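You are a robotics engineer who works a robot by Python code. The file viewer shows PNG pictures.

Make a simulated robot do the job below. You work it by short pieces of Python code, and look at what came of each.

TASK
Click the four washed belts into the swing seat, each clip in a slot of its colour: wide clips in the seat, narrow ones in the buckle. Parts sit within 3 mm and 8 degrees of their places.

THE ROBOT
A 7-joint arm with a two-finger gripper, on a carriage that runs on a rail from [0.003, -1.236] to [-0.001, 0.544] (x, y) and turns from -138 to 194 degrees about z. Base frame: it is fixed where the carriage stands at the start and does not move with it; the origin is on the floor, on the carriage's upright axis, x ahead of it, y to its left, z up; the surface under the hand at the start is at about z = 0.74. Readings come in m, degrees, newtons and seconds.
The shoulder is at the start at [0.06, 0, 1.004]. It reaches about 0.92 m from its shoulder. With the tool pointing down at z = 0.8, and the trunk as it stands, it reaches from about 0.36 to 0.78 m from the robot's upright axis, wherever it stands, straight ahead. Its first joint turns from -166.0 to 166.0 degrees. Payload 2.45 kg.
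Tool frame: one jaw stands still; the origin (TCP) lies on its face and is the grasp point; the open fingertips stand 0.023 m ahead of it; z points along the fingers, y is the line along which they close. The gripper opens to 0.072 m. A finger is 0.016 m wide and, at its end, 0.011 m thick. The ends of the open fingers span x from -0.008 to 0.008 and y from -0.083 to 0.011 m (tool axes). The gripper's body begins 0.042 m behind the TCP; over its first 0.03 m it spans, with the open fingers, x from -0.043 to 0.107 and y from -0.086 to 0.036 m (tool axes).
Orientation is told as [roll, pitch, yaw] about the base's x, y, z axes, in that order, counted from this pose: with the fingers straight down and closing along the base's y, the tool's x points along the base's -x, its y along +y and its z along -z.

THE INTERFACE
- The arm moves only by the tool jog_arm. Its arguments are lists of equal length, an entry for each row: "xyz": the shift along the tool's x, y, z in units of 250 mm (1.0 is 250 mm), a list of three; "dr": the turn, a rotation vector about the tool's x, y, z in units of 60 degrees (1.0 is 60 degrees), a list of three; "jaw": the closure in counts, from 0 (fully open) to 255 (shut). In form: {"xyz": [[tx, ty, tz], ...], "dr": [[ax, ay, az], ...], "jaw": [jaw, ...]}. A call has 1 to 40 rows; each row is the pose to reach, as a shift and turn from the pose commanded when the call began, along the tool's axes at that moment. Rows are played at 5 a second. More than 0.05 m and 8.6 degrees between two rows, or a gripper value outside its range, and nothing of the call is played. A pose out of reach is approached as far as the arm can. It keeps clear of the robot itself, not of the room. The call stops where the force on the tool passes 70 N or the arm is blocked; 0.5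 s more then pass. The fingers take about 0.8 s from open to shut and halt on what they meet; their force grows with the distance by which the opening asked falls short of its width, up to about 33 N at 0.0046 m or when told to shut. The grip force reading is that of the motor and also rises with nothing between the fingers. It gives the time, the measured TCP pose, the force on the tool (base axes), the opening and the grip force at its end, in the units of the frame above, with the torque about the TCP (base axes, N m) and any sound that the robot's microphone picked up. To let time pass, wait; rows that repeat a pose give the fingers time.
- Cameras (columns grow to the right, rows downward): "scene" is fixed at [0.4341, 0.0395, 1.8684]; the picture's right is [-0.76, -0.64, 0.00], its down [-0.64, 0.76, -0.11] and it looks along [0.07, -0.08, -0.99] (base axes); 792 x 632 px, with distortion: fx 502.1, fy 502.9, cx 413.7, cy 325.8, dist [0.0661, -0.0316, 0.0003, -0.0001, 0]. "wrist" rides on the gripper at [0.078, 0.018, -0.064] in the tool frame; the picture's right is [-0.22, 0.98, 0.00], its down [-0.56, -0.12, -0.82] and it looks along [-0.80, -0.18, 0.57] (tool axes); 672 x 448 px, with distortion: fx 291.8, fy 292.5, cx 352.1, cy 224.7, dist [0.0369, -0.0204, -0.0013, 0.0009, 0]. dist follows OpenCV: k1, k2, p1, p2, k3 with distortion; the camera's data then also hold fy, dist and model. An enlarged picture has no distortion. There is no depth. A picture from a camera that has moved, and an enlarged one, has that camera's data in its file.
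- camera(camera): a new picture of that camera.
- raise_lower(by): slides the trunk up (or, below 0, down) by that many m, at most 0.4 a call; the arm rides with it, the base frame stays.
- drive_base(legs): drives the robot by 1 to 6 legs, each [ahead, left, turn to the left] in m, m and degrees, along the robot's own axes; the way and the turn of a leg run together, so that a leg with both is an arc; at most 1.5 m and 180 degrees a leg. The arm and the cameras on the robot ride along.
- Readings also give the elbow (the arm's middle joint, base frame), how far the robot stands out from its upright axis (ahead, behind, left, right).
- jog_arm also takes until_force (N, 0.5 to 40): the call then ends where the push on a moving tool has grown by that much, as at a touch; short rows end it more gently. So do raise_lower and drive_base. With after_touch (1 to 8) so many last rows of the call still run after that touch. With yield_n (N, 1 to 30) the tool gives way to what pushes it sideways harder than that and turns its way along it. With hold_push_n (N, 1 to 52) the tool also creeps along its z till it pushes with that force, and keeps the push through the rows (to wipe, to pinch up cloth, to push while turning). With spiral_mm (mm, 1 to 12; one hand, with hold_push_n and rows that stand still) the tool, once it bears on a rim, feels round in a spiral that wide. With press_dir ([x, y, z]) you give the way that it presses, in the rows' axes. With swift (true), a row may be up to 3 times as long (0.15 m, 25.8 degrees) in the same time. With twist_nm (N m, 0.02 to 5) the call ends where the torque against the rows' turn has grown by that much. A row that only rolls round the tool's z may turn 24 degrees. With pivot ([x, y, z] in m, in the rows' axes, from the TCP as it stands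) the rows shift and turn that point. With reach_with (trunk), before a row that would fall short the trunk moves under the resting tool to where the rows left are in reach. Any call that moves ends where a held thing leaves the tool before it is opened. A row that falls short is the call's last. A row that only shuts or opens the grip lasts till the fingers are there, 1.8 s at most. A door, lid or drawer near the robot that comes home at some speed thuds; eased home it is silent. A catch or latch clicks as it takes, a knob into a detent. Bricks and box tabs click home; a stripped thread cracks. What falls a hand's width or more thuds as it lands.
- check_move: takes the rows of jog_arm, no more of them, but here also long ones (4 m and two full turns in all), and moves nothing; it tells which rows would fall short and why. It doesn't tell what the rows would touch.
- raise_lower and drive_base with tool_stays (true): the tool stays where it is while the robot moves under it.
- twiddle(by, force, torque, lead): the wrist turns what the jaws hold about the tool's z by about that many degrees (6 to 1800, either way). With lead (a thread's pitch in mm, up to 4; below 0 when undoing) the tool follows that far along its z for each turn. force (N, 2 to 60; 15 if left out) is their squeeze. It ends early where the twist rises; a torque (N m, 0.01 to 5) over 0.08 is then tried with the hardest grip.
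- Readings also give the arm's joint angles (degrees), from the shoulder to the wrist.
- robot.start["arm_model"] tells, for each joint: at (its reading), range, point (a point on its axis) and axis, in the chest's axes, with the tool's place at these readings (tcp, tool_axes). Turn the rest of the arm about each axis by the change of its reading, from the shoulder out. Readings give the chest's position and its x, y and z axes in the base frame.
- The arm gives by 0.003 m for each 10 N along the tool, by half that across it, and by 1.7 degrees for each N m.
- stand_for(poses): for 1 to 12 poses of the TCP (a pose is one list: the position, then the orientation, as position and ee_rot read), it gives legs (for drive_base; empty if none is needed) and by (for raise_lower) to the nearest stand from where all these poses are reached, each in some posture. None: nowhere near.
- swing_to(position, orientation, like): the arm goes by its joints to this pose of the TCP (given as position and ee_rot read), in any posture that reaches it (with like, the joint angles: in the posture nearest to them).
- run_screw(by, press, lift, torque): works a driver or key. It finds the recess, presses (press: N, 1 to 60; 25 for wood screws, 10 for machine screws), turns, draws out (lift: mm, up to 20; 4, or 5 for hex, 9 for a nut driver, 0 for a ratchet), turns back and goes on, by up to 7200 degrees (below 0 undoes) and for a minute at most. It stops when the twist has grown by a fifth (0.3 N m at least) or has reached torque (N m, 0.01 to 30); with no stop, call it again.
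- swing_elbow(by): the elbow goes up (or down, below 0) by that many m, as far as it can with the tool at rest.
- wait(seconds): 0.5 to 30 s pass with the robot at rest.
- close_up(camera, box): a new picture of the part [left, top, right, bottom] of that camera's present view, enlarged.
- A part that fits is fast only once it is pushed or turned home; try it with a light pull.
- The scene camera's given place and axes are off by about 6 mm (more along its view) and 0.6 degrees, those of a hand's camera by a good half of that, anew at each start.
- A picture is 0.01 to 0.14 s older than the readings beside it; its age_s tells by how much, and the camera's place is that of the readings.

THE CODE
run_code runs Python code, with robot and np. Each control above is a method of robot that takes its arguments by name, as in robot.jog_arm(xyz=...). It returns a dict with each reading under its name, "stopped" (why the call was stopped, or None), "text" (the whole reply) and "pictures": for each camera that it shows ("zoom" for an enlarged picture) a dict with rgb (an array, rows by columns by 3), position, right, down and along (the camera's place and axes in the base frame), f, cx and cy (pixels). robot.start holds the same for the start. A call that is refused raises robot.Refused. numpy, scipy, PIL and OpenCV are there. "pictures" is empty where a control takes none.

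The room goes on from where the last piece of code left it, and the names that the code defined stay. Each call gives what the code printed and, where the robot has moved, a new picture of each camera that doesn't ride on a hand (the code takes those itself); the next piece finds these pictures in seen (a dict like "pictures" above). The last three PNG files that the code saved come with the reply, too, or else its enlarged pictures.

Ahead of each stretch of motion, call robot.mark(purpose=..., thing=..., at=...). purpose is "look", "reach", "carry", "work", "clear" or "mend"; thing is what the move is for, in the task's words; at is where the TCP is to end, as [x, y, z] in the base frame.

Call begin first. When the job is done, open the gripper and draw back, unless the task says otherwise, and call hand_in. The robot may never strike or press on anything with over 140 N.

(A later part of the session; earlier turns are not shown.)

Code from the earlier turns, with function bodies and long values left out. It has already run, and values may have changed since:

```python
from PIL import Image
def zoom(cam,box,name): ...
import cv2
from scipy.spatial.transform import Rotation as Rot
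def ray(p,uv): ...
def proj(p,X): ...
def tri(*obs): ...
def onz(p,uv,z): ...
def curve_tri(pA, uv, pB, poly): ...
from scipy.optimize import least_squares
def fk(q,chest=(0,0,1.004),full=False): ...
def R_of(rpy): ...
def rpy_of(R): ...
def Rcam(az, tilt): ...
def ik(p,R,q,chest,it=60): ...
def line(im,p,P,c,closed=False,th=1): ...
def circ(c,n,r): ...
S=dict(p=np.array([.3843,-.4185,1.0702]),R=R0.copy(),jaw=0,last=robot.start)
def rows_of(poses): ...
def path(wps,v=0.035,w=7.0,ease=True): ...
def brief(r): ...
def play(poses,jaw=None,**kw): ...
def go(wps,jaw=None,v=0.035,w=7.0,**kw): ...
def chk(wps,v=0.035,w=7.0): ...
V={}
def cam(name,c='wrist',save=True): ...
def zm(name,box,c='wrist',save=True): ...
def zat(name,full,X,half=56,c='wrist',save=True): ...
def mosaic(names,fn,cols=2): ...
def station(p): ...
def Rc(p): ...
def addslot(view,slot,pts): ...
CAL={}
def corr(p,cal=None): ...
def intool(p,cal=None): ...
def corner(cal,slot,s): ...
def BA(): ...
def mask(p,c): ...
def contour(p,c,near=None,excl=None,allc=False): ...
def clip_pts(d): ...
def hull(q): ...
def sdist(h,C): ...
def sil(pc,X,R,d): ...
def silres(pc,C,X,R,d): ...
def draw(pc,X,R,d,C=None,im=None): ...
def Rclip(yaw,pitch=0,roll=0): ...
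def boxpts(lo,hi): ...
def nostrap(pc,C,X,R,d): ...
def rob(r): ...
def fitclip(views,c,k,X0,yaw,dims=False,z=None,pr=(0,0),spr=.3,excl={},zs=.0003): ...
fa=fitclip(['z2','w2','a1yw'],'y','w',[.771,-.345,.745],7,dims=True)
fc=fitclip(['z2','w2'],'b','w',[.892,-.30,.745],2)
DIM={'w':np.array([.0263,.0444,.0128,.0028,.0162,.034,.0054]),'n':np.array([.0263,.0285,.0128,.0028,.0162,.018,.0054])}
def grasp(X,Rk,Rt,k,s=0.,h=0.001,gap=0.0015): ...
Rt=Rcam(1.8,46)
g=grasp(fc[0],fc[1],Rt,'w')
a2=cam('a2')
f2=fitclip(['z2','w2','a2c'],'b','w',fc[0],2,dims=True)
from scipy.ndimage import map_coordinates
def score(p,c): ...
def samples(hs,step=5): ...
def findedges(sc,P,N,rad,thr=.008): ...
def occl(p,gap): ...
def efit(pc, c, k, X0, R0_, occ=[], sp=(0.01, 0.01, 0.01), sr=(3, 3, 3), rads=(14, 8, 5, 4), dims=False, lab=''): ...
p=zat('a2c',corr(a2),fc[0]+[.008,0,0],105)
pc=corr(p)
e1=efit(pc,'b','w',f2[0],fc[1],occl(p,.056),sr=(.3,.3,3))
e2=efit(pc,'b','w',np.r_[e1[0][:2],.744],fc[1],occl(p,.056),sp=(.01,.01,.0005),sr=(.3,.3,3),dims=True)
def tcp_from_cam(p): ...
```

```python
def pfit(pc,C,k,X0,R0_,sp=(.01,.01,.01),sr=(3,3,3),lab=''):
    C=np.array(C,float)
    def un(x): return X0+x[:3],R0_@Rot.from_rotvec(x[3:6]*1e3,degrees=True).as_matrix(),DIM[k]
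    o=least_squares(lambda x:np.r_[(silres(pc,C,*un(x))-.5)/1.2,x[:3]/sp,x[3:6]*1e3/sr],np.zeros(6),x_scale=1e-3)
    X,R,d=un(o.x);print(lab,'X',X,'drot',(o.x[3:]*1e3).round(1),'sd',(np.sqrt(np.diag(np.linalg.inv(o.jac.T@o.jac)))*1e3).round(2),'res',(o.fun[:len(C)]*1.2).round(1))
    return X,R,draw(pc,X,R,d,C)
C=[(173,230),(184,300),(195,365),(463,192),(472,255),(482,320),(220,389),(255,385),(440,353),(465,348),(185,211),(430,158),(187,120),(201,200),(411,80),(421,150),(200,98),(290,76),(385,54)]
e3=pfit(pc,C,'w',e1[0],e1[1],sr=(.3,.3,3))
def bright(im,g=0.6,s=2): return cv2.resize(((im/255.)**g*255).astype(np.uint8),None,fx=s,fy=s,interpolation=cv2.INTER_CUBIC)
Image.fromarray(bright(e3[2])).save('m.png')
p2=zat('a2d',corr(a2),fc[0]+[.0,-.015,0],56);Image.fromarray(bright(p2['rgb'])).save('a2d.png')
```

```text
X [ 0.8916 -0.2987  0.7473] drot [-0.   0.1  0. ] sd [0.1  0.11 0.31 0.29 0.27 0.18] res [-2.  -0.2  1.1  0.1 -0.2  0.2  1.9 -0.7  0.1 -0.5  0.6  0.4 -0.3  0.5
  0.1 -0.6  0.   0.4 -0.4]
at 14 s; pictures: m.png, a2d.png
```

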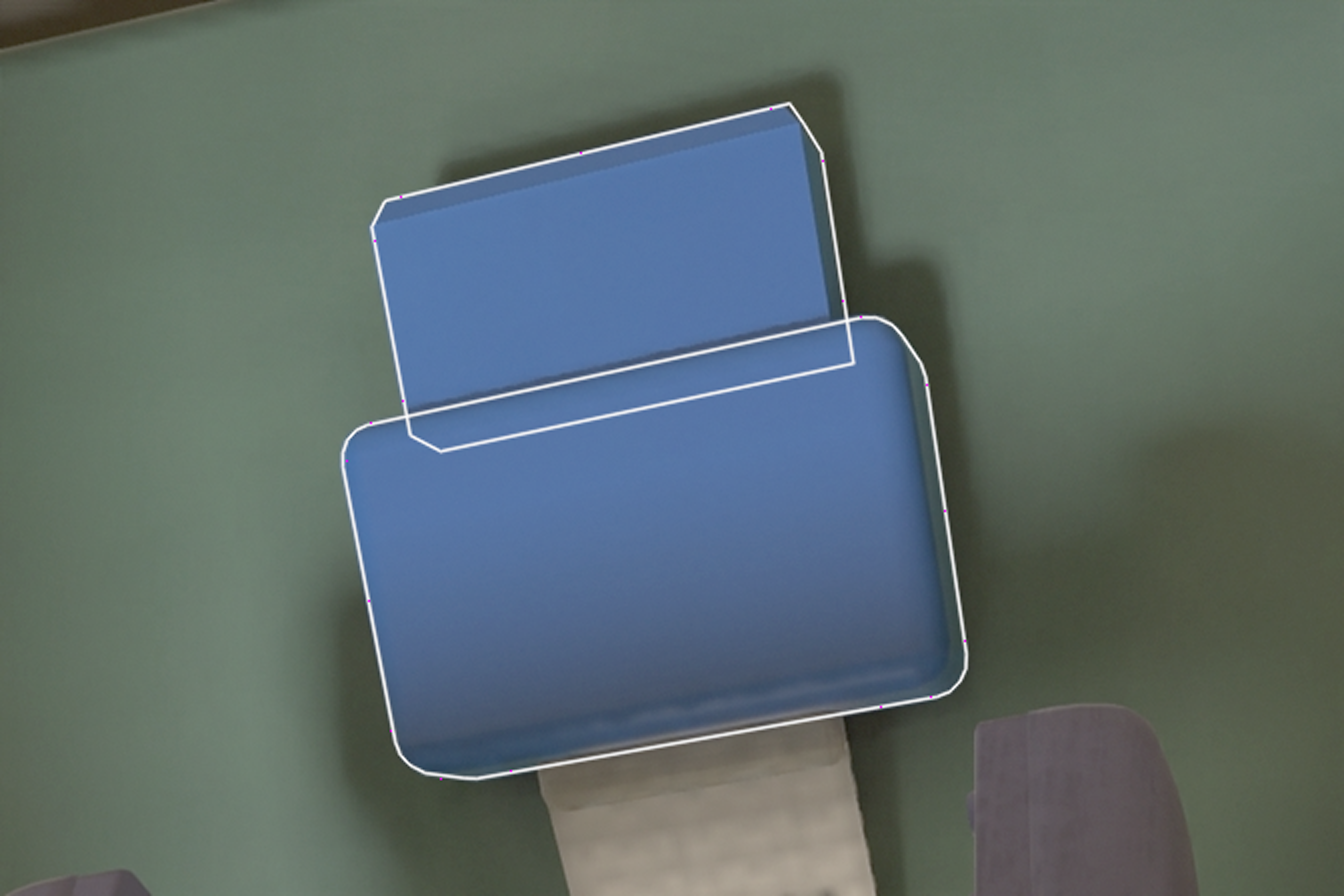

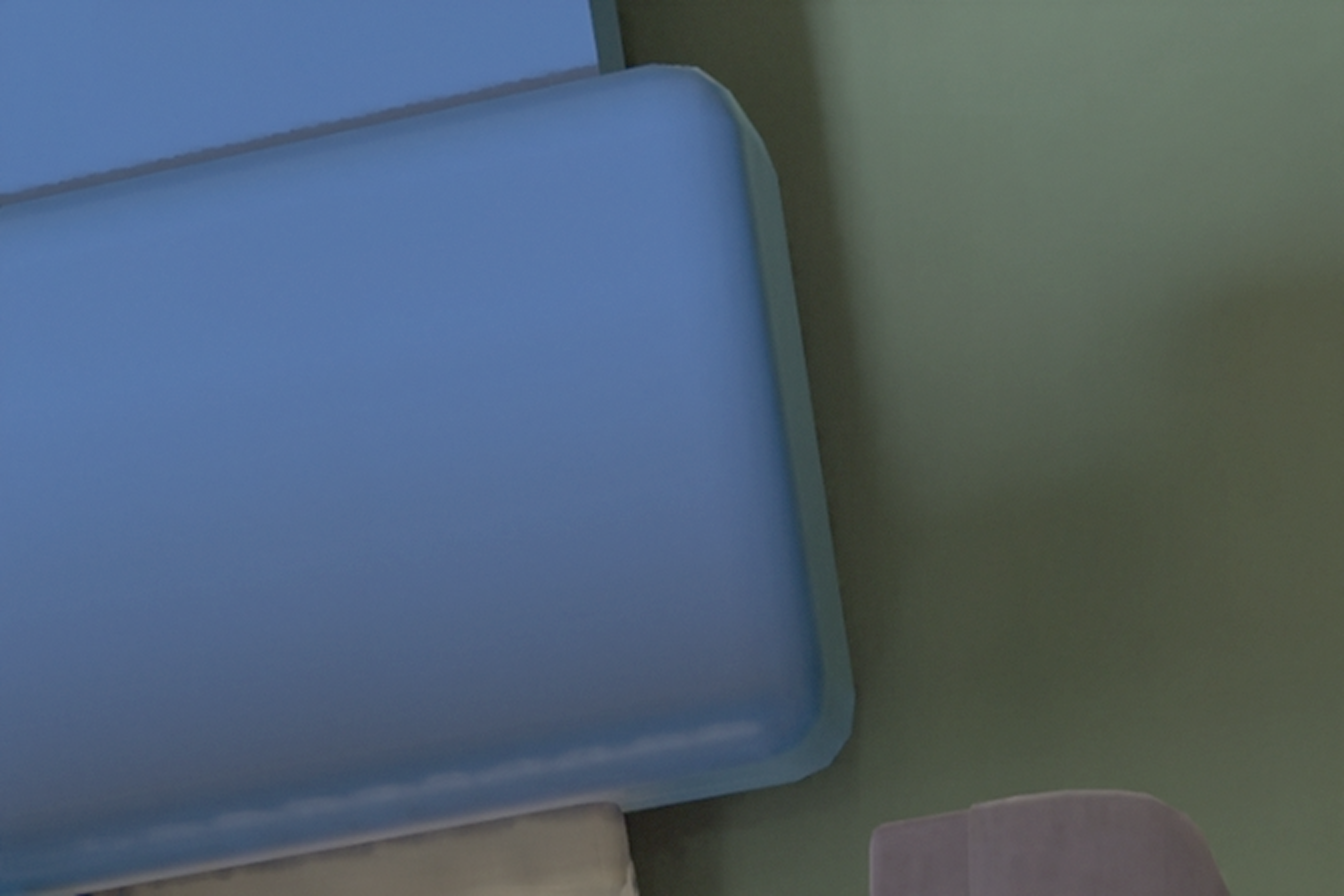

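```python
def ascmd(p):
    q=intool(p);R=p['tR']@Rc(q);q.update(position=p['tp']+p['tR']@q['position'],right=R[:,0],down=R[:,1],along=R[:,2]);return q
e4=pfit(ascmd(V['a2c']),C,'w',e3[0],e3[1],sr=(.3,.3,3))
g=grasp(e4[0],e4[1],Rt,'w',s=0.0005,h=0.0008,gap=0.0012);print(g)
r=go([(g,Rt)],v=0.01,until_force=4)
if not r['stopped']:
    r=play([(S['p'],S['R'])],jaw=105)
a3=cam('a3');p=zm('a3c',[195,80,405,220])
```

```text
X [ 0.8889 -0.2999  0.746 ] drot [-0.   0.1  0. ] sd [0.1  0.11 0.31 0.29 0.27 0.18] res [-2.  -0.2  1.2  0.1 -0.2  0.2  1.9 -0.7  0.1 -0.5  0.6  0.5 -0.3  0.5
  0.1 -0.5 -0.   0.3 -0.5]
[ 0.8736 -0.3237  0.7627]
t 16.5 pos [0.8738, -0.3228, 0.7632] rot [-0.3, 46.1, -178.4] F [-0.9, 0.1, -0.1] M [0.0, -0.01, -0.02] gap 0.056 0.0 q [24.5, 85.6, 48.6, 47.7, 104.6, -23.6, 38.2] stop None
  > joints allow a turn about the tool's z of: [170.0, -210.0]
  off mm [0.2 0.9 0.5] deg [ 0.21 -0.09  0.02]
t 17.2 pos [0.8738, -0.3226, 0.7632] rot [-0.3, 46.1, -178.4] F [-0.4, -0.1, 0.1] M [0.03, 0.02, 0.0] gap 0.0441 15.0 q [24.5, 85.6, 48.5, 47.8, 104.6, -23.6, 38.3] stop None
  > mean force: [0.03, 0.06, 0.07]
  > joints allow a turn about the tool's z of: [170.0, -210.0]
  off mm [0.2 1.1 0.5] deg [ 0.21 -0.09  0.02]
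at 17 s; pictures: scene, a3.png, a3c.png
```

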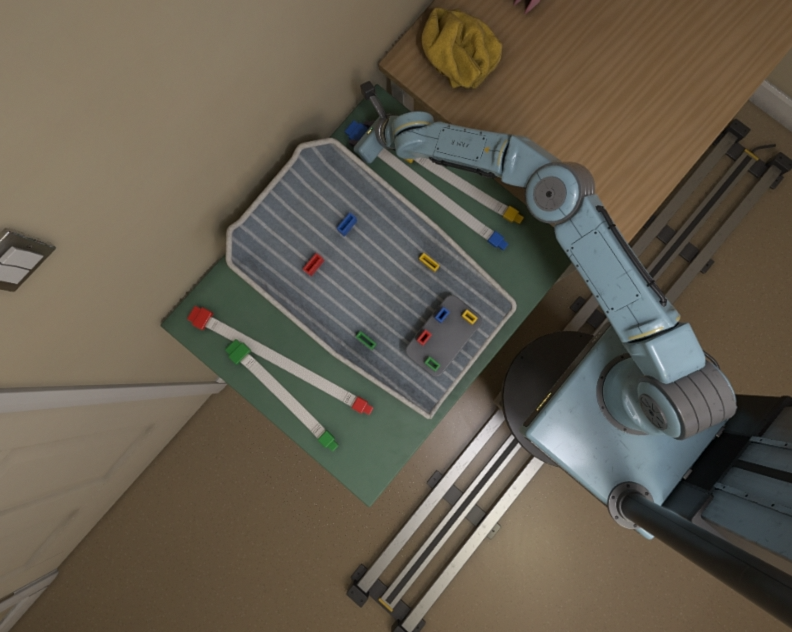

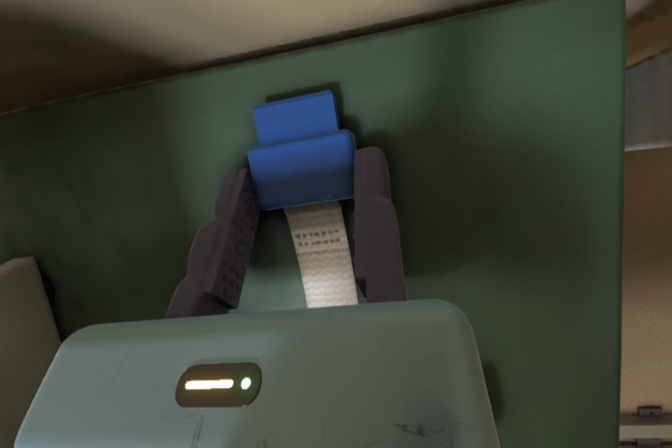

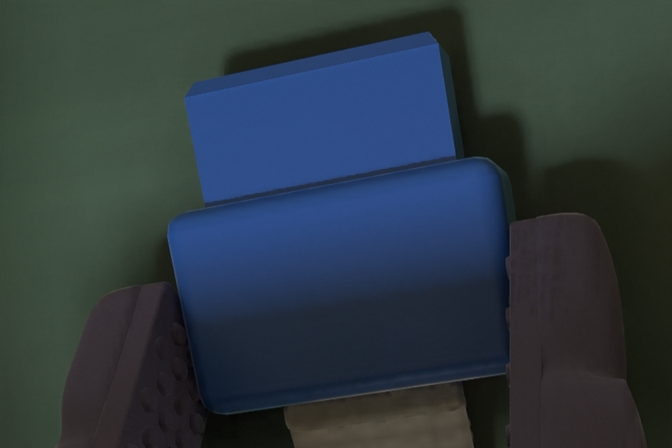

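```python
def Rhand(gam):
    g=np.radians(gam);t=np.array([np.sin(g),0,np.cos(g)]);n=np.array([np.cos(g),0,-np.sin(g)]);return np.stack([t,np.cross(n,t),n],1)
C=[(169,240),(176,275),(507,185),(514,215),(230,413),(270,408),(480,378),(185,211),(478,157),(186,105),(204,198),(452,65),(463,145),(200,80),(310,55),(420,33)]
h1=pfit(intool(V['a3c']),C,'w',np.array([0,-.0222,.023]),Rhand(44),sr=(1,1,1))
A=corr(V['a1br']);cb=corner(CAL,'Sb',(-1,-1))
print([(h,proj(A,cb-[0,0,h])[0].round()) for h in(.024,.028,.032,.036)])
robot.mark(purpose='carry',thing='blue belt, wide clip',at=[0.745,-0.129,0.885])
wps=[([.835,-.333,.825],Rt),([.70,-.325,.935],Rcam(1.8,38)),([.685,-.23,.945],Rcam(1.6,28)),([.69,-.145,.92],Rcam(1.4,18))]
chk(wps)
r=go(wps,v=0.03)
a4=cam('a4');zat('a4s',corr(a4),CAL['slot']['Sb'][:3],84)
```

```text
X [-0.0006 -0.0228  0.0247] drot [-0.9  0.1 -0.1] sd [0.23 0.1  0.28 0.73 0.64 0.19] res [-1.1 -1.3 -3.1 -0.7  1.2  1.8  1.1  1.8  1.9 -0.1 -0.6  0.7 -0.1  0.
  1.2 -0.4]
[(0.024, array([636., 208.])), (0.028, array([648., 212.])), (0.032, array([660., 217.])), (0.036, array([671., 221.]))]
15 rows every row is in reach
t 21.1 pos [0.6878, -0.1444, 0.919] rot [0.1, 18.1, -178.3] F [-0.8, -0.5, -0.4] M [-0.02, -0.02, -0.02] gap 0.0441 15.2 q [19.6, 52.3, 47.5, 87.3, 136.5, -53.7, 60.7] stop None
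  > joints allow a turn about the tool's z of: [130.0, -260.0]
  off mm [-2.2  0.6 -1. ] deg [-0.09 -0.1   0.27]
at 21 s; pictures: scene, a4.png, a4s.png
```

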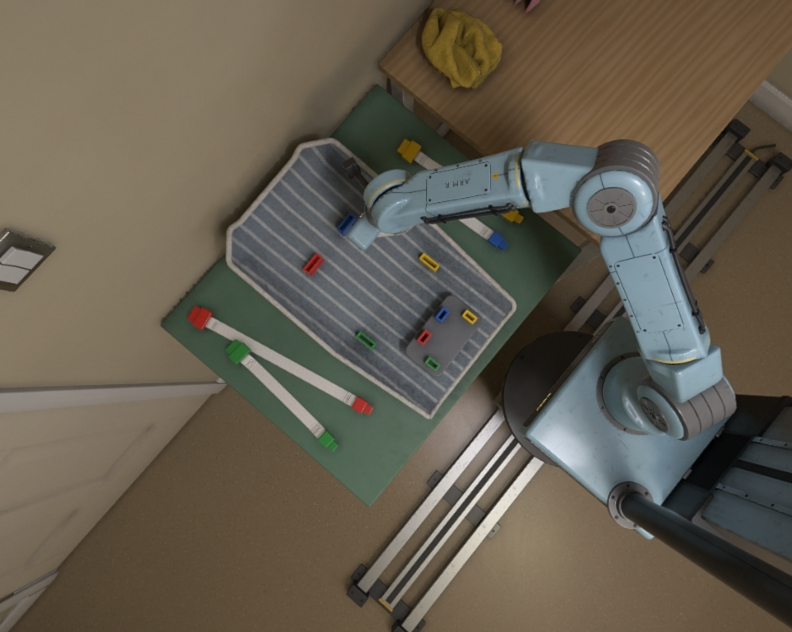

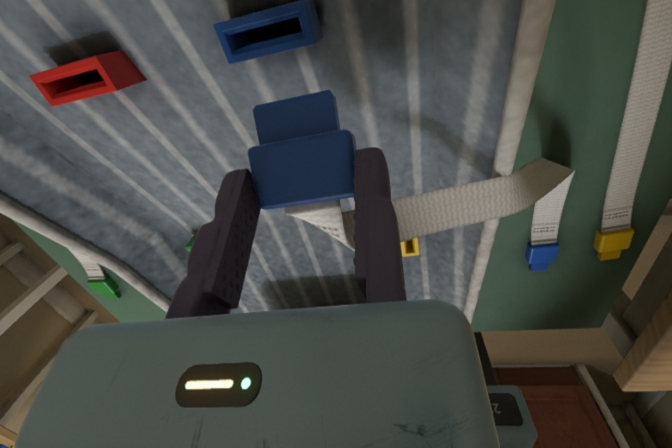

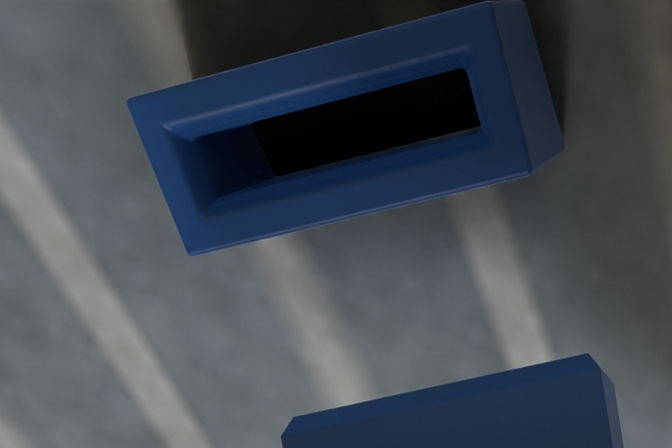

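```python
zat('a4r',corr(a4),CAL['slot']['Sr'][:3],84,save=False);zm('a4c',[195,80,405,220],save=False);zm('a4n',[500,205,640,298],save=False)
mosaic([bright(V[n]['rgb'],.7,1) for n in('a4s','a4r','a4c','a4n')],'m.png')
for n,s in(('a4s','Sb'),('a4r','Sr')):print(proj(corr(V[n]),[corner(CAL,s,k) for k in[(1,1),(1,-1),(-1,-1),(-1,1)]]).round(0).tolist())
for n in('a3','a4'):
    tp,tR=tcp_from_cam(V[n]);print(n,(tp-V[n]['tp'])*1e3,Rot.from_matrix(tR@V[n]['tR'].T).as_rotvec(degrees=True))
```

```text
[[133.0, 98.0], [498.0, 3.0], [537.0, 170.0], [193.0, 250.0]]
[[131.0, 201.0], [396.0, 132.0], [476.0, 260.0], [222.0, 318.0]]
a3 [1.7526 2.3392 1.2119] [ 0.0945 -0.063   0.0426]
a4 [ 0.8647 -0.6911 -0.0359] [ 0.0594 -0.0858  0.4646]
at 21 s; pictures: m.png
```

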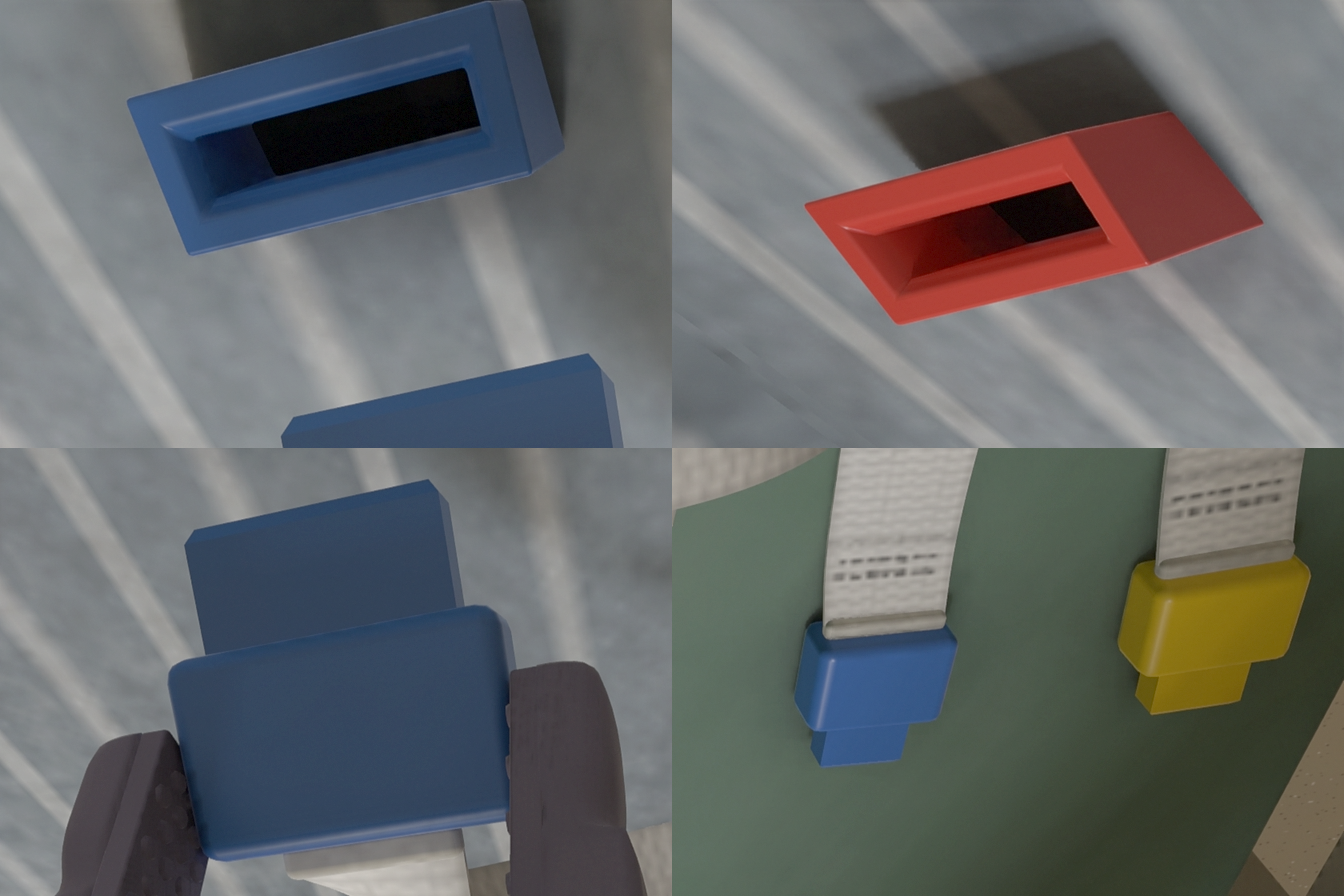

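```python
addslot('a4s','Sb',[(126,99),(492,0),(532,175),(190,256)]);addslot('a4r','Sr',[(133,204),(394,133),(476,264),(225,324)])
BA()
def slotfit(pc,slot,pts,sz=.01):
    c0=CAL['slot'][slot].copy()
    def res(x):
        cal=dict(dim=CAL['dim'],slot={slot:x});return np.r_[np.ravel([(proj(pc,corner(cal,slot,s))[0]-uv)/1.5 for s,uv in zip([(1,1),(1,-1),(-1,-1),(-1,1)],pts) if uv is not None]),(x-c0)/[.01,.01,sz,.01]]
    o=least_squares(res,c0,x_scale=1e-3);print(slot,o.x,'res',(o.fun[:-4]*1.5).round(1));return o.x
sb=slotfit(ascmd(V['a4s']),'Sb',[(126,99),(492,0),(532,175),(190,256)])
Rv=Rcam(1.4,0);ex=Rv[:,0];up=np.array([0,0,1.])
base=sb[:3]+0.0225*Rv[:,1]
r=go([(base+ex*(-.008-.021-.004)+up*.0396,Rv)],v=0.02)
robot.mark(purpose='work',thing='blue belt, wide clip',at=list(base+ex*(-.008-.004)+up*.042))
r=go([(base+ex*(-.008-.004)+up*.042,Rv)],v=0.003,until_force=12)
a5=cam('a5');zm('a5c',[180,0,450,180])
```

```text
rms 0.6642733538022455 scene [-0.0014  0.0038  0.0036  0.0066  0.0048  0.0041] mount [-0.0028 -0.0015 -0.0025 -0.0006  0.0002 -0.0054] dim [0.044  0.0288 0.0161]
Sb [ 0.7448 -0.1065  0.8482  0.0279] [0.0008 0.0008 0.0011 0.0045]
Sr [0.7415 0.0033 0.8482 0.0299] [0.001  0.0011 0.0011 0.0046]
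Sy [ 0.5672 -0.1665  0.7917  0.026 ] [0.0007 0.0007 0.0013 0.0055]
Sg [0.5604 0.0527 0.7917 0.0271] [0.0011 0.0012 0.0013 0.0058]
Bb [ 0.4697 -0.0918  0.8215  0.0275] [0.0012 0.0025 0.0173 0.0066]
Br [ 0.468  -0.0313  0.8215  0.0273] [0.0013 0.0017 0.0173 0.0066]
By [ 0.4227 -0.1254  0.8215  0.0275] [0.0012 0.003  0.0173 0.0067]
Bg [ 0.419  -0.0002  0.8215  0.0279] [0.0013 0.0015 0.0173 0.0065]
max st [0.0001 0.0003 0.0002 0.0014 0.0009 0.0013]
  big ('a1br', 'Sb', (-1, -1), (553, 175)) [2.6 2.6]
  big ('z1', 'By', (1, -1), (508, 208)) [-3.4  1.9]
Sb [ 0.7442 -0.1066  0.8492  0.0234] res [-0.1  0.9 -0.1  1.6  1.2 -2.1 -1.1 -0.5]
t 22.4 pos [0.7115, -0.1308, 0.8884] rot [0.1, 0.3, -178.4] F [0.1, -0.9, 0.4] M [-0.03, 0.01, -0.03] gap 0.0441 14.7 q [14.6, 66.3, 54.5, 64.5, 153.0, -85.5, 59.3] stop None
  > joints allow a turn about the tool's z of: [120.0, -280.0]
  off mm [-0.3 -0.9 -0.4] deg [-0.09 -0.3   0.2 ]
t 24.8 pos [0.7309, -0.1282, 0.8921] rot [0.0, -0.2, -178.2] F [-3.3, 0.8, -0.3] M [-0.01, 0.18, 0.08] gap 0.0441 15.3 q [13.5, 71.3, 61.4, 56.0, 150.3, -94.2, 61.1] stop None
  > joints allow a turn about the tool's z of: [120.0, -270.0]
  off mm [-1.8  1.2  0.9] deg [-0.01  0.2   0.4 ]
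at 25 s; pictures: scene, a5.png, a5c.png
```

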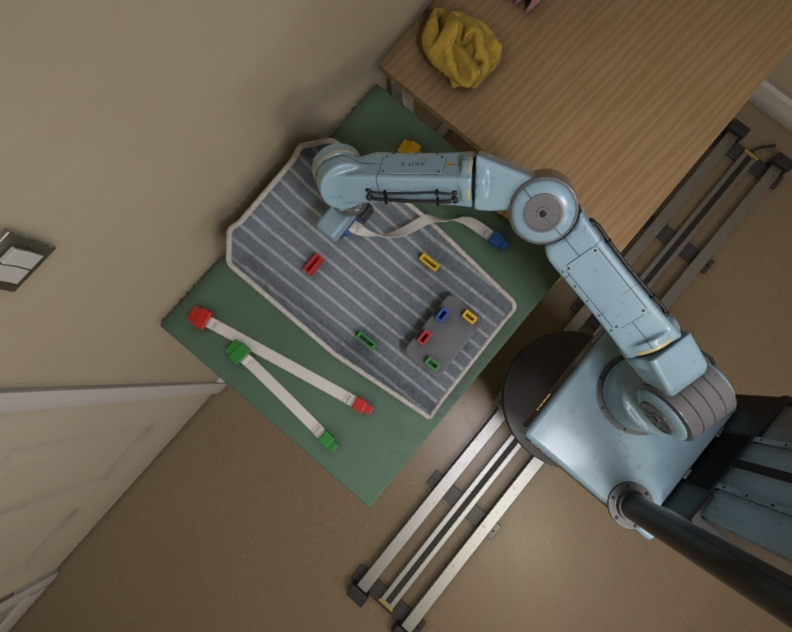

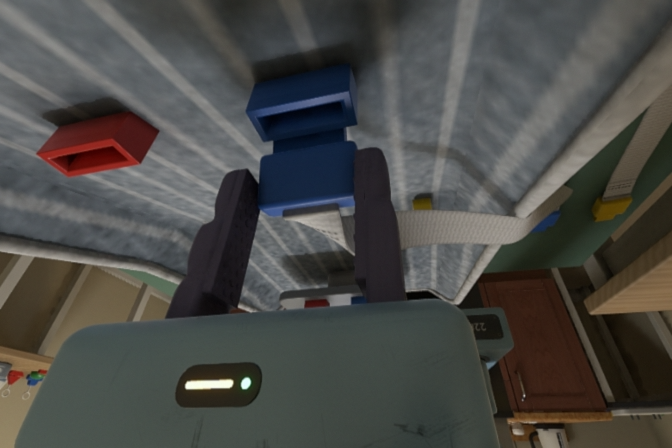

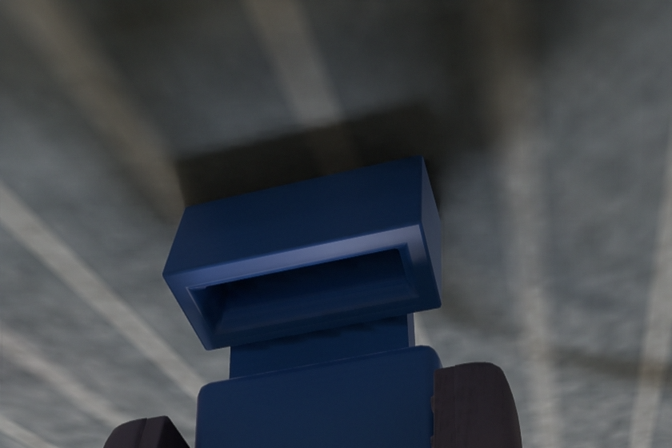

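```python
zm('a5d',[205,90,415,230],save=False);zm('a5b',[265,260,377,335],save=False)
mosaic([bright(V[n]['rgb'],.6,1) for n in('a5d','a5b')],'m.png')
```

```text
at 25 s; pictures: m.png
```

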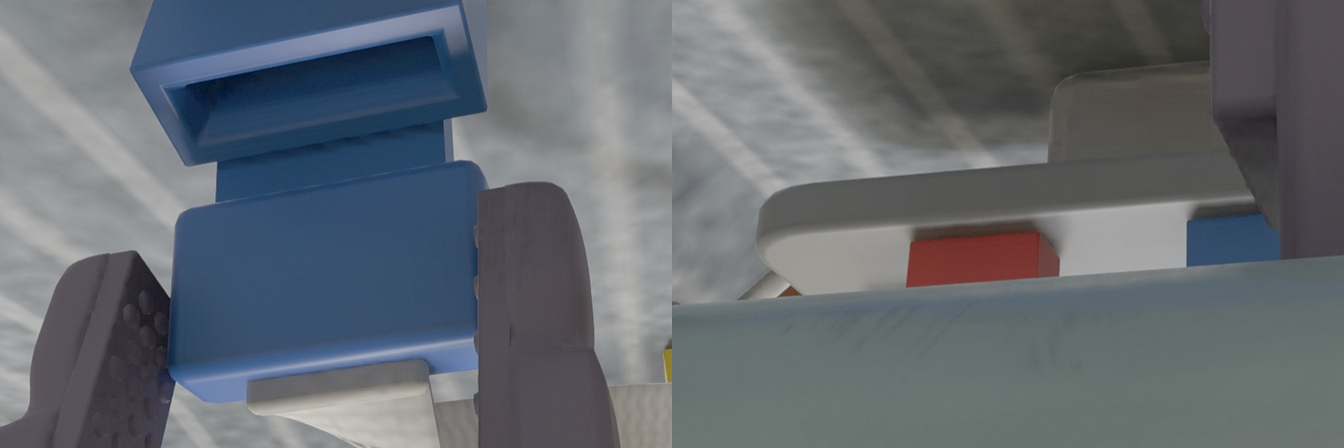

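```python
C=[(175,240),(172,290),(168,365),(185,387),(215,402),(240,400),(450,372),(190,209),(455,161),(481,176),(216,170),(216,198),(451,125),(453,155)]
h2=pfit(intool(V['a5d']),C,'w',np.array([-.003,-.0228,.025]),Rhand(15),sp=(.01,.0005,.01),sr=(1,15,1))
def gam(R): return np.degrees(np.arctan2(R[0,0],R[2,0]))
print('gamma',gam(h2[1]),'tip',h2[0]+h2[1]@[.0273,0,.0027])
sb=slotfit(ascmd(V['a5c']),'Sb',[(162,275),(421,224),(442,307),(206,351)]);print(S['R'].T@(sb[:3]-S['p']))
A=corr(V['a5b']);o,d=ray(A,(366,232));t=(corner(CAL,'Br',(1,-1))[0]-o[0])/d[0];print('buckle plate',o+t*d)
Image.fromarray(bright(h2[2],.6,1)).save('m.png')
```

```text
X [-0.0067 -0.023   0.0259] drot [-0.9 -2.2 -0.4] sd [0.24 0.14 0.23 0.68 1.1  0.42] res [-0.6 -0.1  0.1  0.3 -0.3  0.4  0.7  0.6  0.9 -1.   0.3 -0.7 -0.2  0.2]
gamma 17.180515558201666 tip [ 0.004  -0.0229  0.0512]
Sb [ 0.7441 -0.1078  0.8479  0.0218] res [ 0.3  0.2 -0.1 -1.7 -0.6  1.4  0.4  0.3]
[ 0.0119 -0.0213  0.0432]
buckle plate [ 0.4764 -0.0436  0.8238]
at 25 s; pictures: m.png
```

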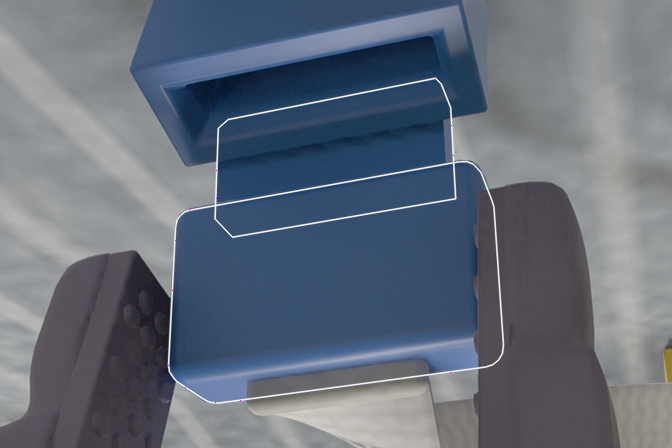

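```python
Ri=Rcam(1.4,-7)
def tcp_for_tip(tipw,Rt,h,k): return np.array(tipw)-Rt@(h[0]+h[1]@[DIM[k][0]/2+DIM[k][4],0,0])
hh=(np.array([-.0079,-.0229,.0258]),Rhand(12))
tgt=tcp_for_tip(sb[:3]+up*.004,Ri,hh,'w');print(tgt)
chk([(tgt,Ri),(tgt-up*.022,Ri)],v=.005)
r=go([(S['p']+ex*.0036,Rv)],v=0.002,until_force=10)
robot.mark(purpose='carry',thing='blue belt, wide clip',at=list(tgt))
r=go([(S['p']-ex*.002+up*.016,Rv),(tgt,Ri)],v=0.008,w=3)
a6=cam('a6');zm('a6c',[190,70,430,230],save=False);Image.fromarray(bright(V['a6c']['rgb'],.6,2)).save('m.png')
```

```text
[ 0.7531 -0.1305  0.9058]
12 rows every row is in reach
t 26.1 pos [0.7338, -0.1284, 0.8921] rot [0.0, -0.2, -178.2] F [-4.0, 0.4, 0.6] M [0.07, 0.19, 0.08] gap 0.0441 14.8 q [13.1, 71.7, 61.4, 54.7, 150.5, -94.7, 60.6] stop None
  > joints allow a turn about the tool's z of: [120.0, -270.0]
  off mm [-2.5  0.9  0.9] deg [-0.01  0.2   0.4 ]
t 27.9 pos [0.7516, -0.1296, 0.9065] rot [0.1, -6.6, -178.4] F [-0.2, 0.5, 0.2] M [-0.01, 0.04, -0.01] gap 0.0441 15.1 q [5.0, 78.0, 68.0, 30.6, 157.1, -117.9, 61.5] stop None
  > joints allow a turn about the tool's z of: [110.0, -250.0]
  off mm [-1.5  0.9  0.7] deg [-0.09 -0.4   0.21]
at 28 s; pictures: scene, a6.png, m.png
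```

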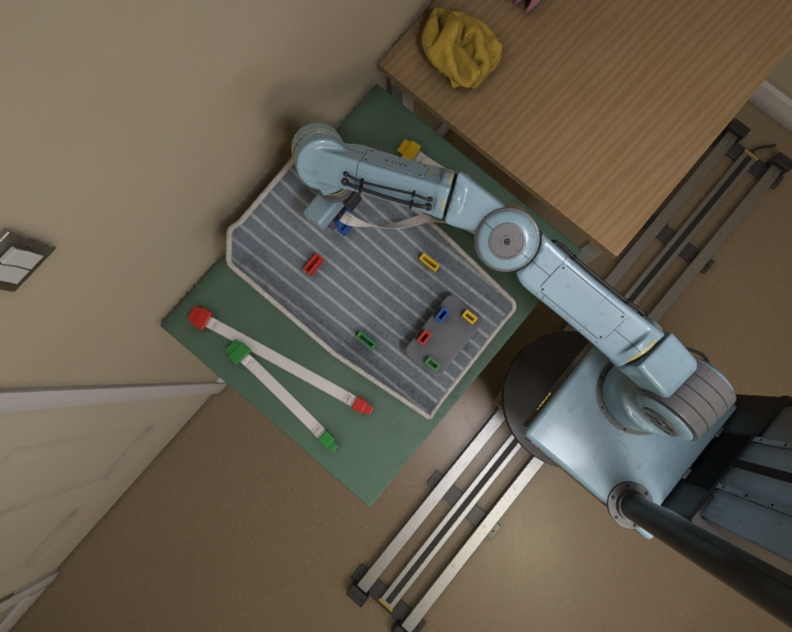

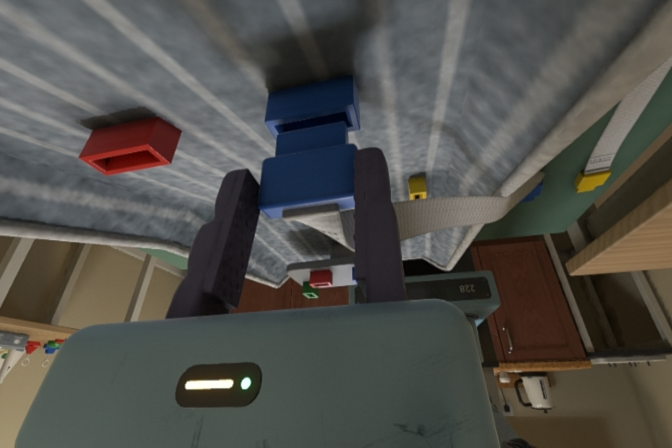

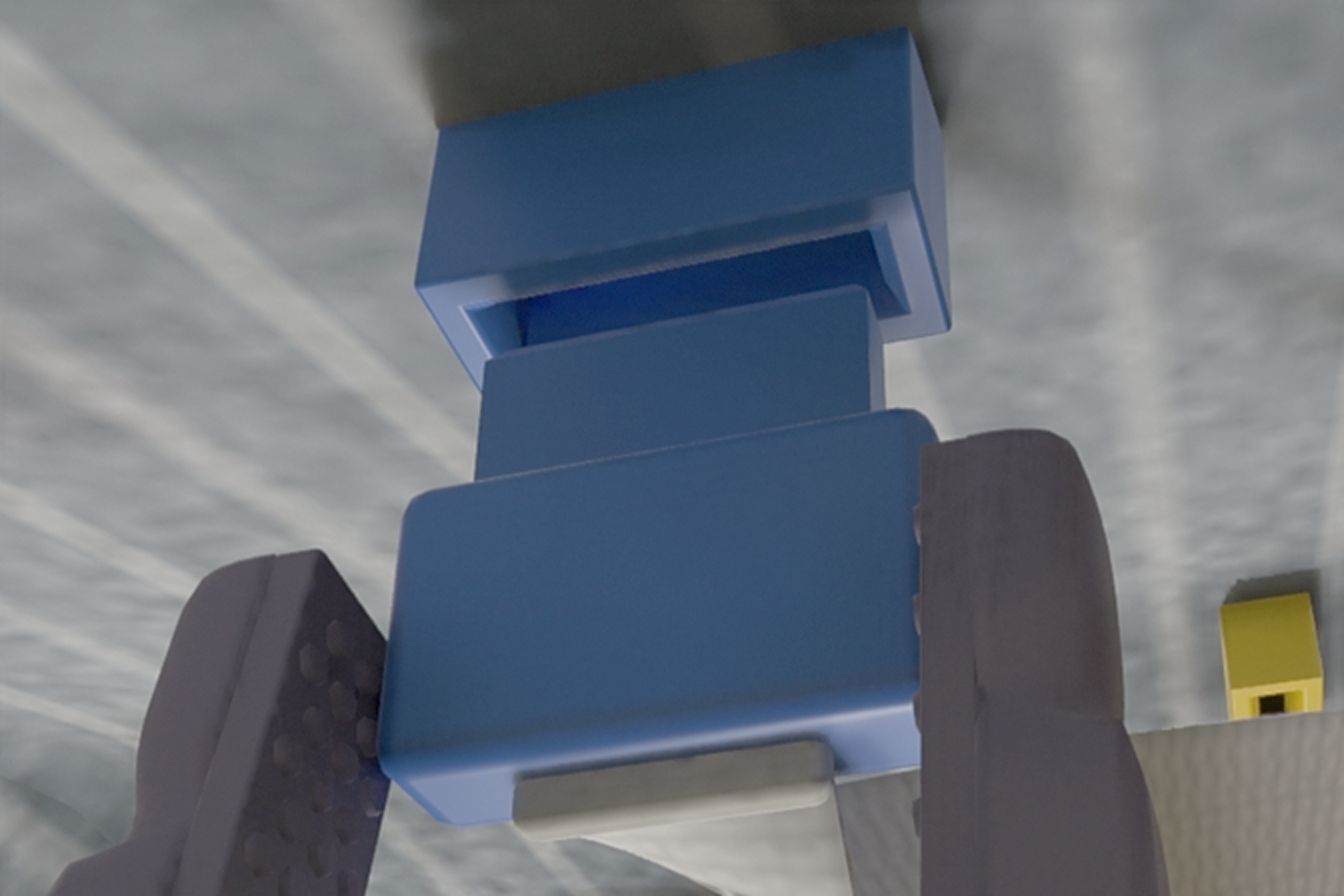

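```python
C=np.array([(401,530),(389,640),(379,745),(410,797),(460,825),(500,822),(880,775),(430,491),(895,409),(930,425),(483,375),(475,470),(881,335),(886,400),(510,353),(680,318),(845,286)])/2
h3=pfit(intool(V['a6c']),C,'w',hh[0],hh[1],sp=(.01,.0005,.01),sr=(1,15,1));print(gam(h3[1]))
sb=slotfit(ascmd(V['a6c']),'Sb',[(207.5,143),(456,95),(476,165),None],sz=.001)
def tipw(h,k): return S['p']+S['R']@(h[0]+h[1]@[DIM[k][0]/2+DIM[k][4],0,0])
print('tip - slot',(tipw(h3,'w')-sb[:3])*1e3)
zm('a6b',[270,245,354,301]);Image.fromarray(bright(V['a6b']['rgb'],.7,2)).save('a6b.png')
```

```text
X [-0.0076 -0.0228  0.0254] drot [-0.2  0.9 -0.1] sd [0.26 0.17 0.26 0.51 0.44 0.33] res [ 0.   0.1 -0.5  0.1 -1.  -0.1  1.9  0.7  1.1  0.2 -0.  -0.1 -0.8  0.1
 -1.2  0.1  0.4]
11.136604304695542
Sb [ 0.7425 -0.1078  0.848   0.0264] res [ 0.1  0.4  0.4 -1.4 -0.5  1.2]
tip - slot [ 1.5674 -0.193   4.346 ]
at 28 s; pictures: a6b.png
```

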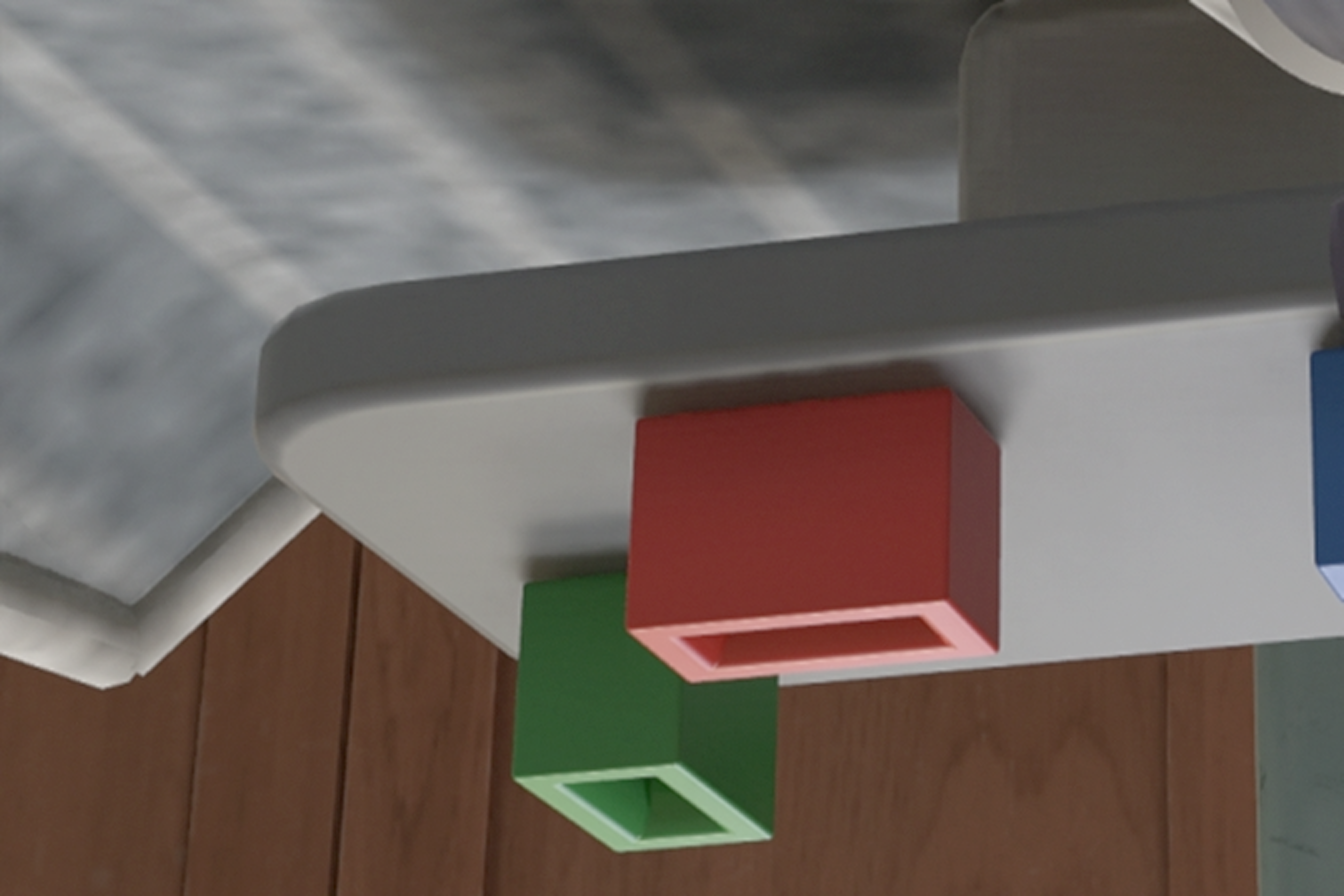

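```python
addslot('a6b','Br',[(312,315),(474,300),(500,326),(346,342)]);addslot('a6b','Bg',[(256,389),(338,381),(388,419),(310,426)])
BA()
p0=S['p']+[-.0013,.0002,0]
robot.mark(purpose='work',thing='blue belt, wide clip',at=list(p0-up*.0205))
r=go([(p0-up*.003,Ri),(p0-up*.015,Ri)],v=.002,until_force=8)
if not r['stopped']:
    r=go([(p0-up*.027,Ri)],v=.0015,jaw=135,until_force=22)
a7=cam('a7',save=False);zm('a7c',[190,70,430,230],save=False);Image.fromarray(bright(V['a7c']['rgb'],.6,2)).save('m.png')
```

```text
rms 0.6512287755418863 scene [-0.0013  0.0044  0.0037  0.0062  0.0049  0.004 ] mount [-0.0028 -0.0015 -0.0025 -0.0006  0.0003 -0.0052] dim [0.044  0.0283 0.0161]
Sb [ 0.7449 -0.1064  0.8482  0.0292] [0.0007 0.0008 0.0011 0.0043]
Sr [0.7415 0.0034 0.8482 0.0303] [0.001  0.001  0.0011 0.0045]
Sy [ 0.5672 -0.1665  0.7916  0.0267] [0.0007 0.0006 0.0012 0.0055]
Sg [0.5604 0.0528 0.7916 0.0279] [0.0011 0.0011 0.0012 0.0058]
Bb [ 0.4689 -0.0889  0.843   0.0288] [0.001  0.0009 0.0014 0.0066]
Br [ 0.4672 -0.0296  0.843   0.03  ] [0.0011 0.0009 0.0013 0.0063]
By [ 0.4229 -0.1219  0.843   0.0288] [0.0011 0.0011 0.0014 0.0066]
Bg [0.4193 0.0008 0.8429 0.0312] [0.0012 0.0011 0.0014 0.0063]
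max st [0.0001 0.0003 0.0002 0.0014 0.0009 0.0015]
  big ('z1', 'By', (1, -1), (508, 208)) [-3.2  1.6]
t 30.6 pos [0.7512, -0.1294, 0.8914] rot [0.0, -6.7, -178.6] F [2.5, 1.7, 1.4] M [0.13, -0.08, -0.09] gap 0.0441 15.0 q [6.7, 81.0, 76.5, 33.2, 149.3, -118.9, 64.5] stop None
  > joints allow a turn about the tool's z of: [110.0, -250.0]
  off mm [-0.6  0.9  0.6] deg [ 0.01 -0.3  -0.  ]
t 32.9 pos [0.7518, -0.129, 0.8863] rot [-0.4, -6.8, -178.9] F [7.3, 2.3, 16.1] M [0.09, 0.11, -0.06] gap 0.0435 31.1 q [6.4, 81.5, 76.3, 32.4, 149.0, -118.2, 63.9] stop None
  > joints allow a turn about the tool's z of: [110.0, -250.0]
  > heard: snap
  off mm [0.  1.3 7.5] deg [ 0.4  -0.19 -0.35]
  resync
at 33 s; pictures: scene, m.png
```

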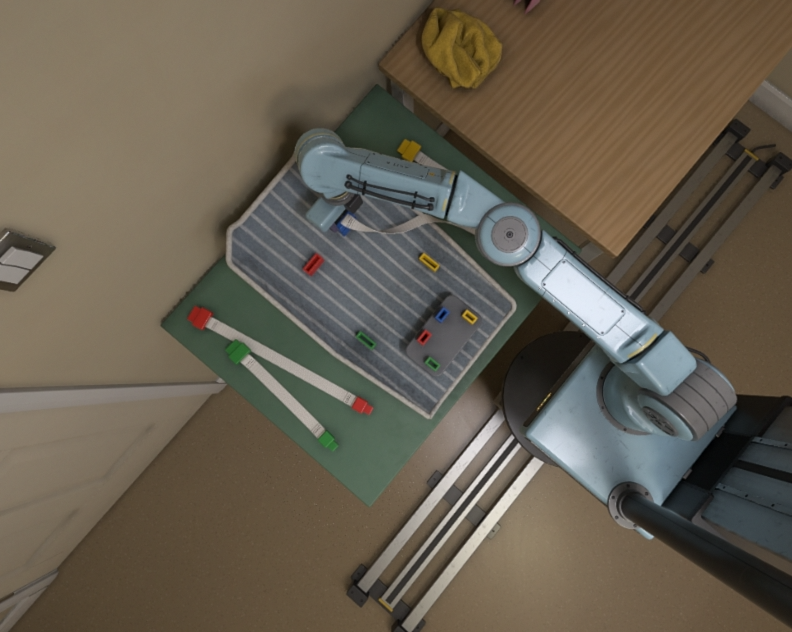

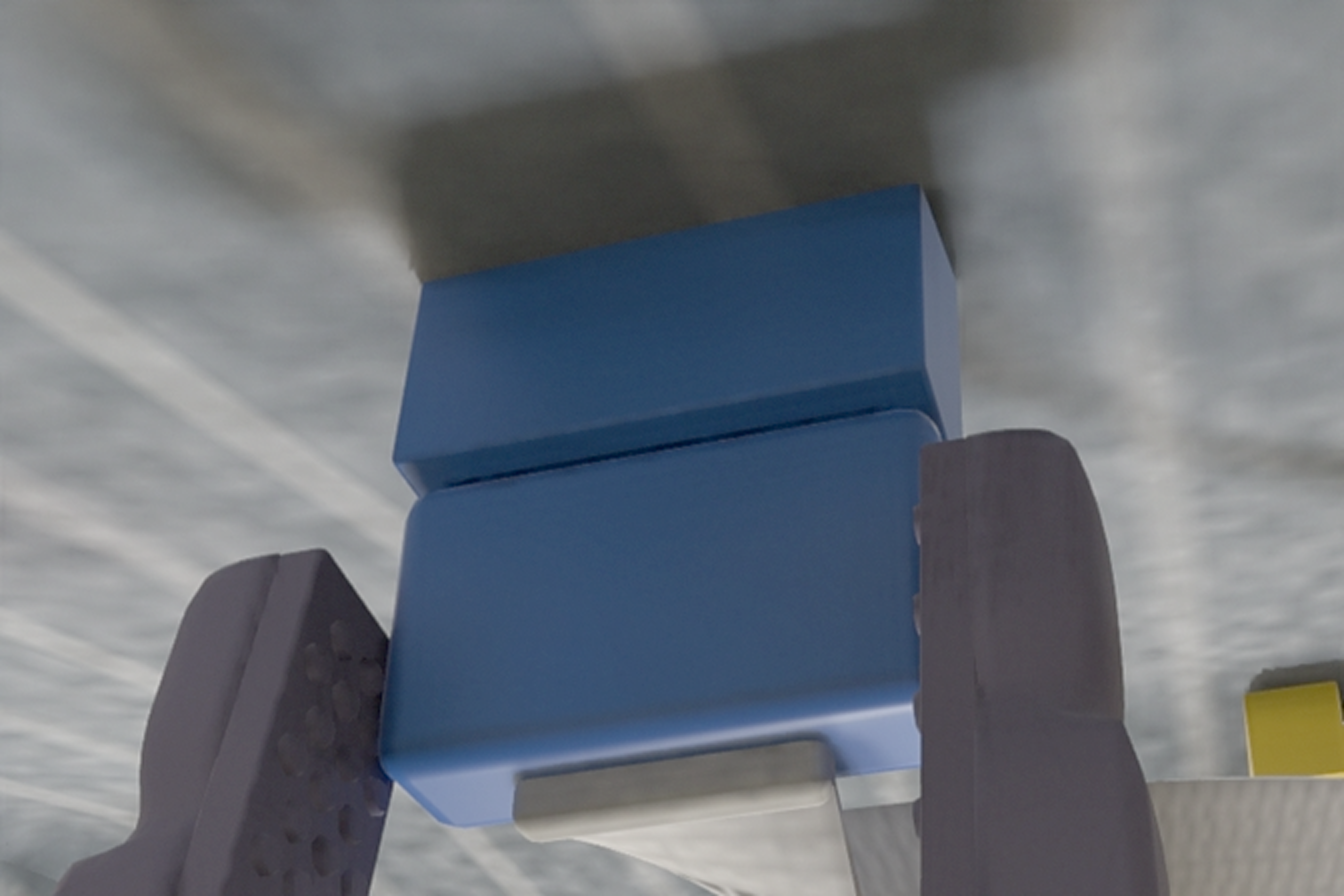

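```python
S['p']=p0-up*.027;S['R']=Ri
r=play([(p0-up*.022+[.0008,0,0],Ri),(p0-up*.018+[.0008,0,0],Ri),(p0-up*.0172+[.0008,0,0],Ri)])
zm('a8c',[190,70,430,230],save=False);Image.fromarray(bright(V['a8c']['rgb'],.6,1)).save('m.png')
```

```text
t 33.7 pos [0.7521, -0.1288, 0.8862] rot [-0.1, -6.8, -178.9] F [4.3, 2.7, -4.1] M [0.11, 0.0, -0.14] gap 0.0435 31.7 q [6.4, 81.3, 76.1, 32.3, 149.4, -118.6, 64.1] stop None
  > joints allow a turn about the tool's z of: [110.0, -250.0]
  off mm [-0.5  1.5 -2.4] deg [ 0.1  -0.2  -0.31]
at 34 s; pictures: scene, m.png
```

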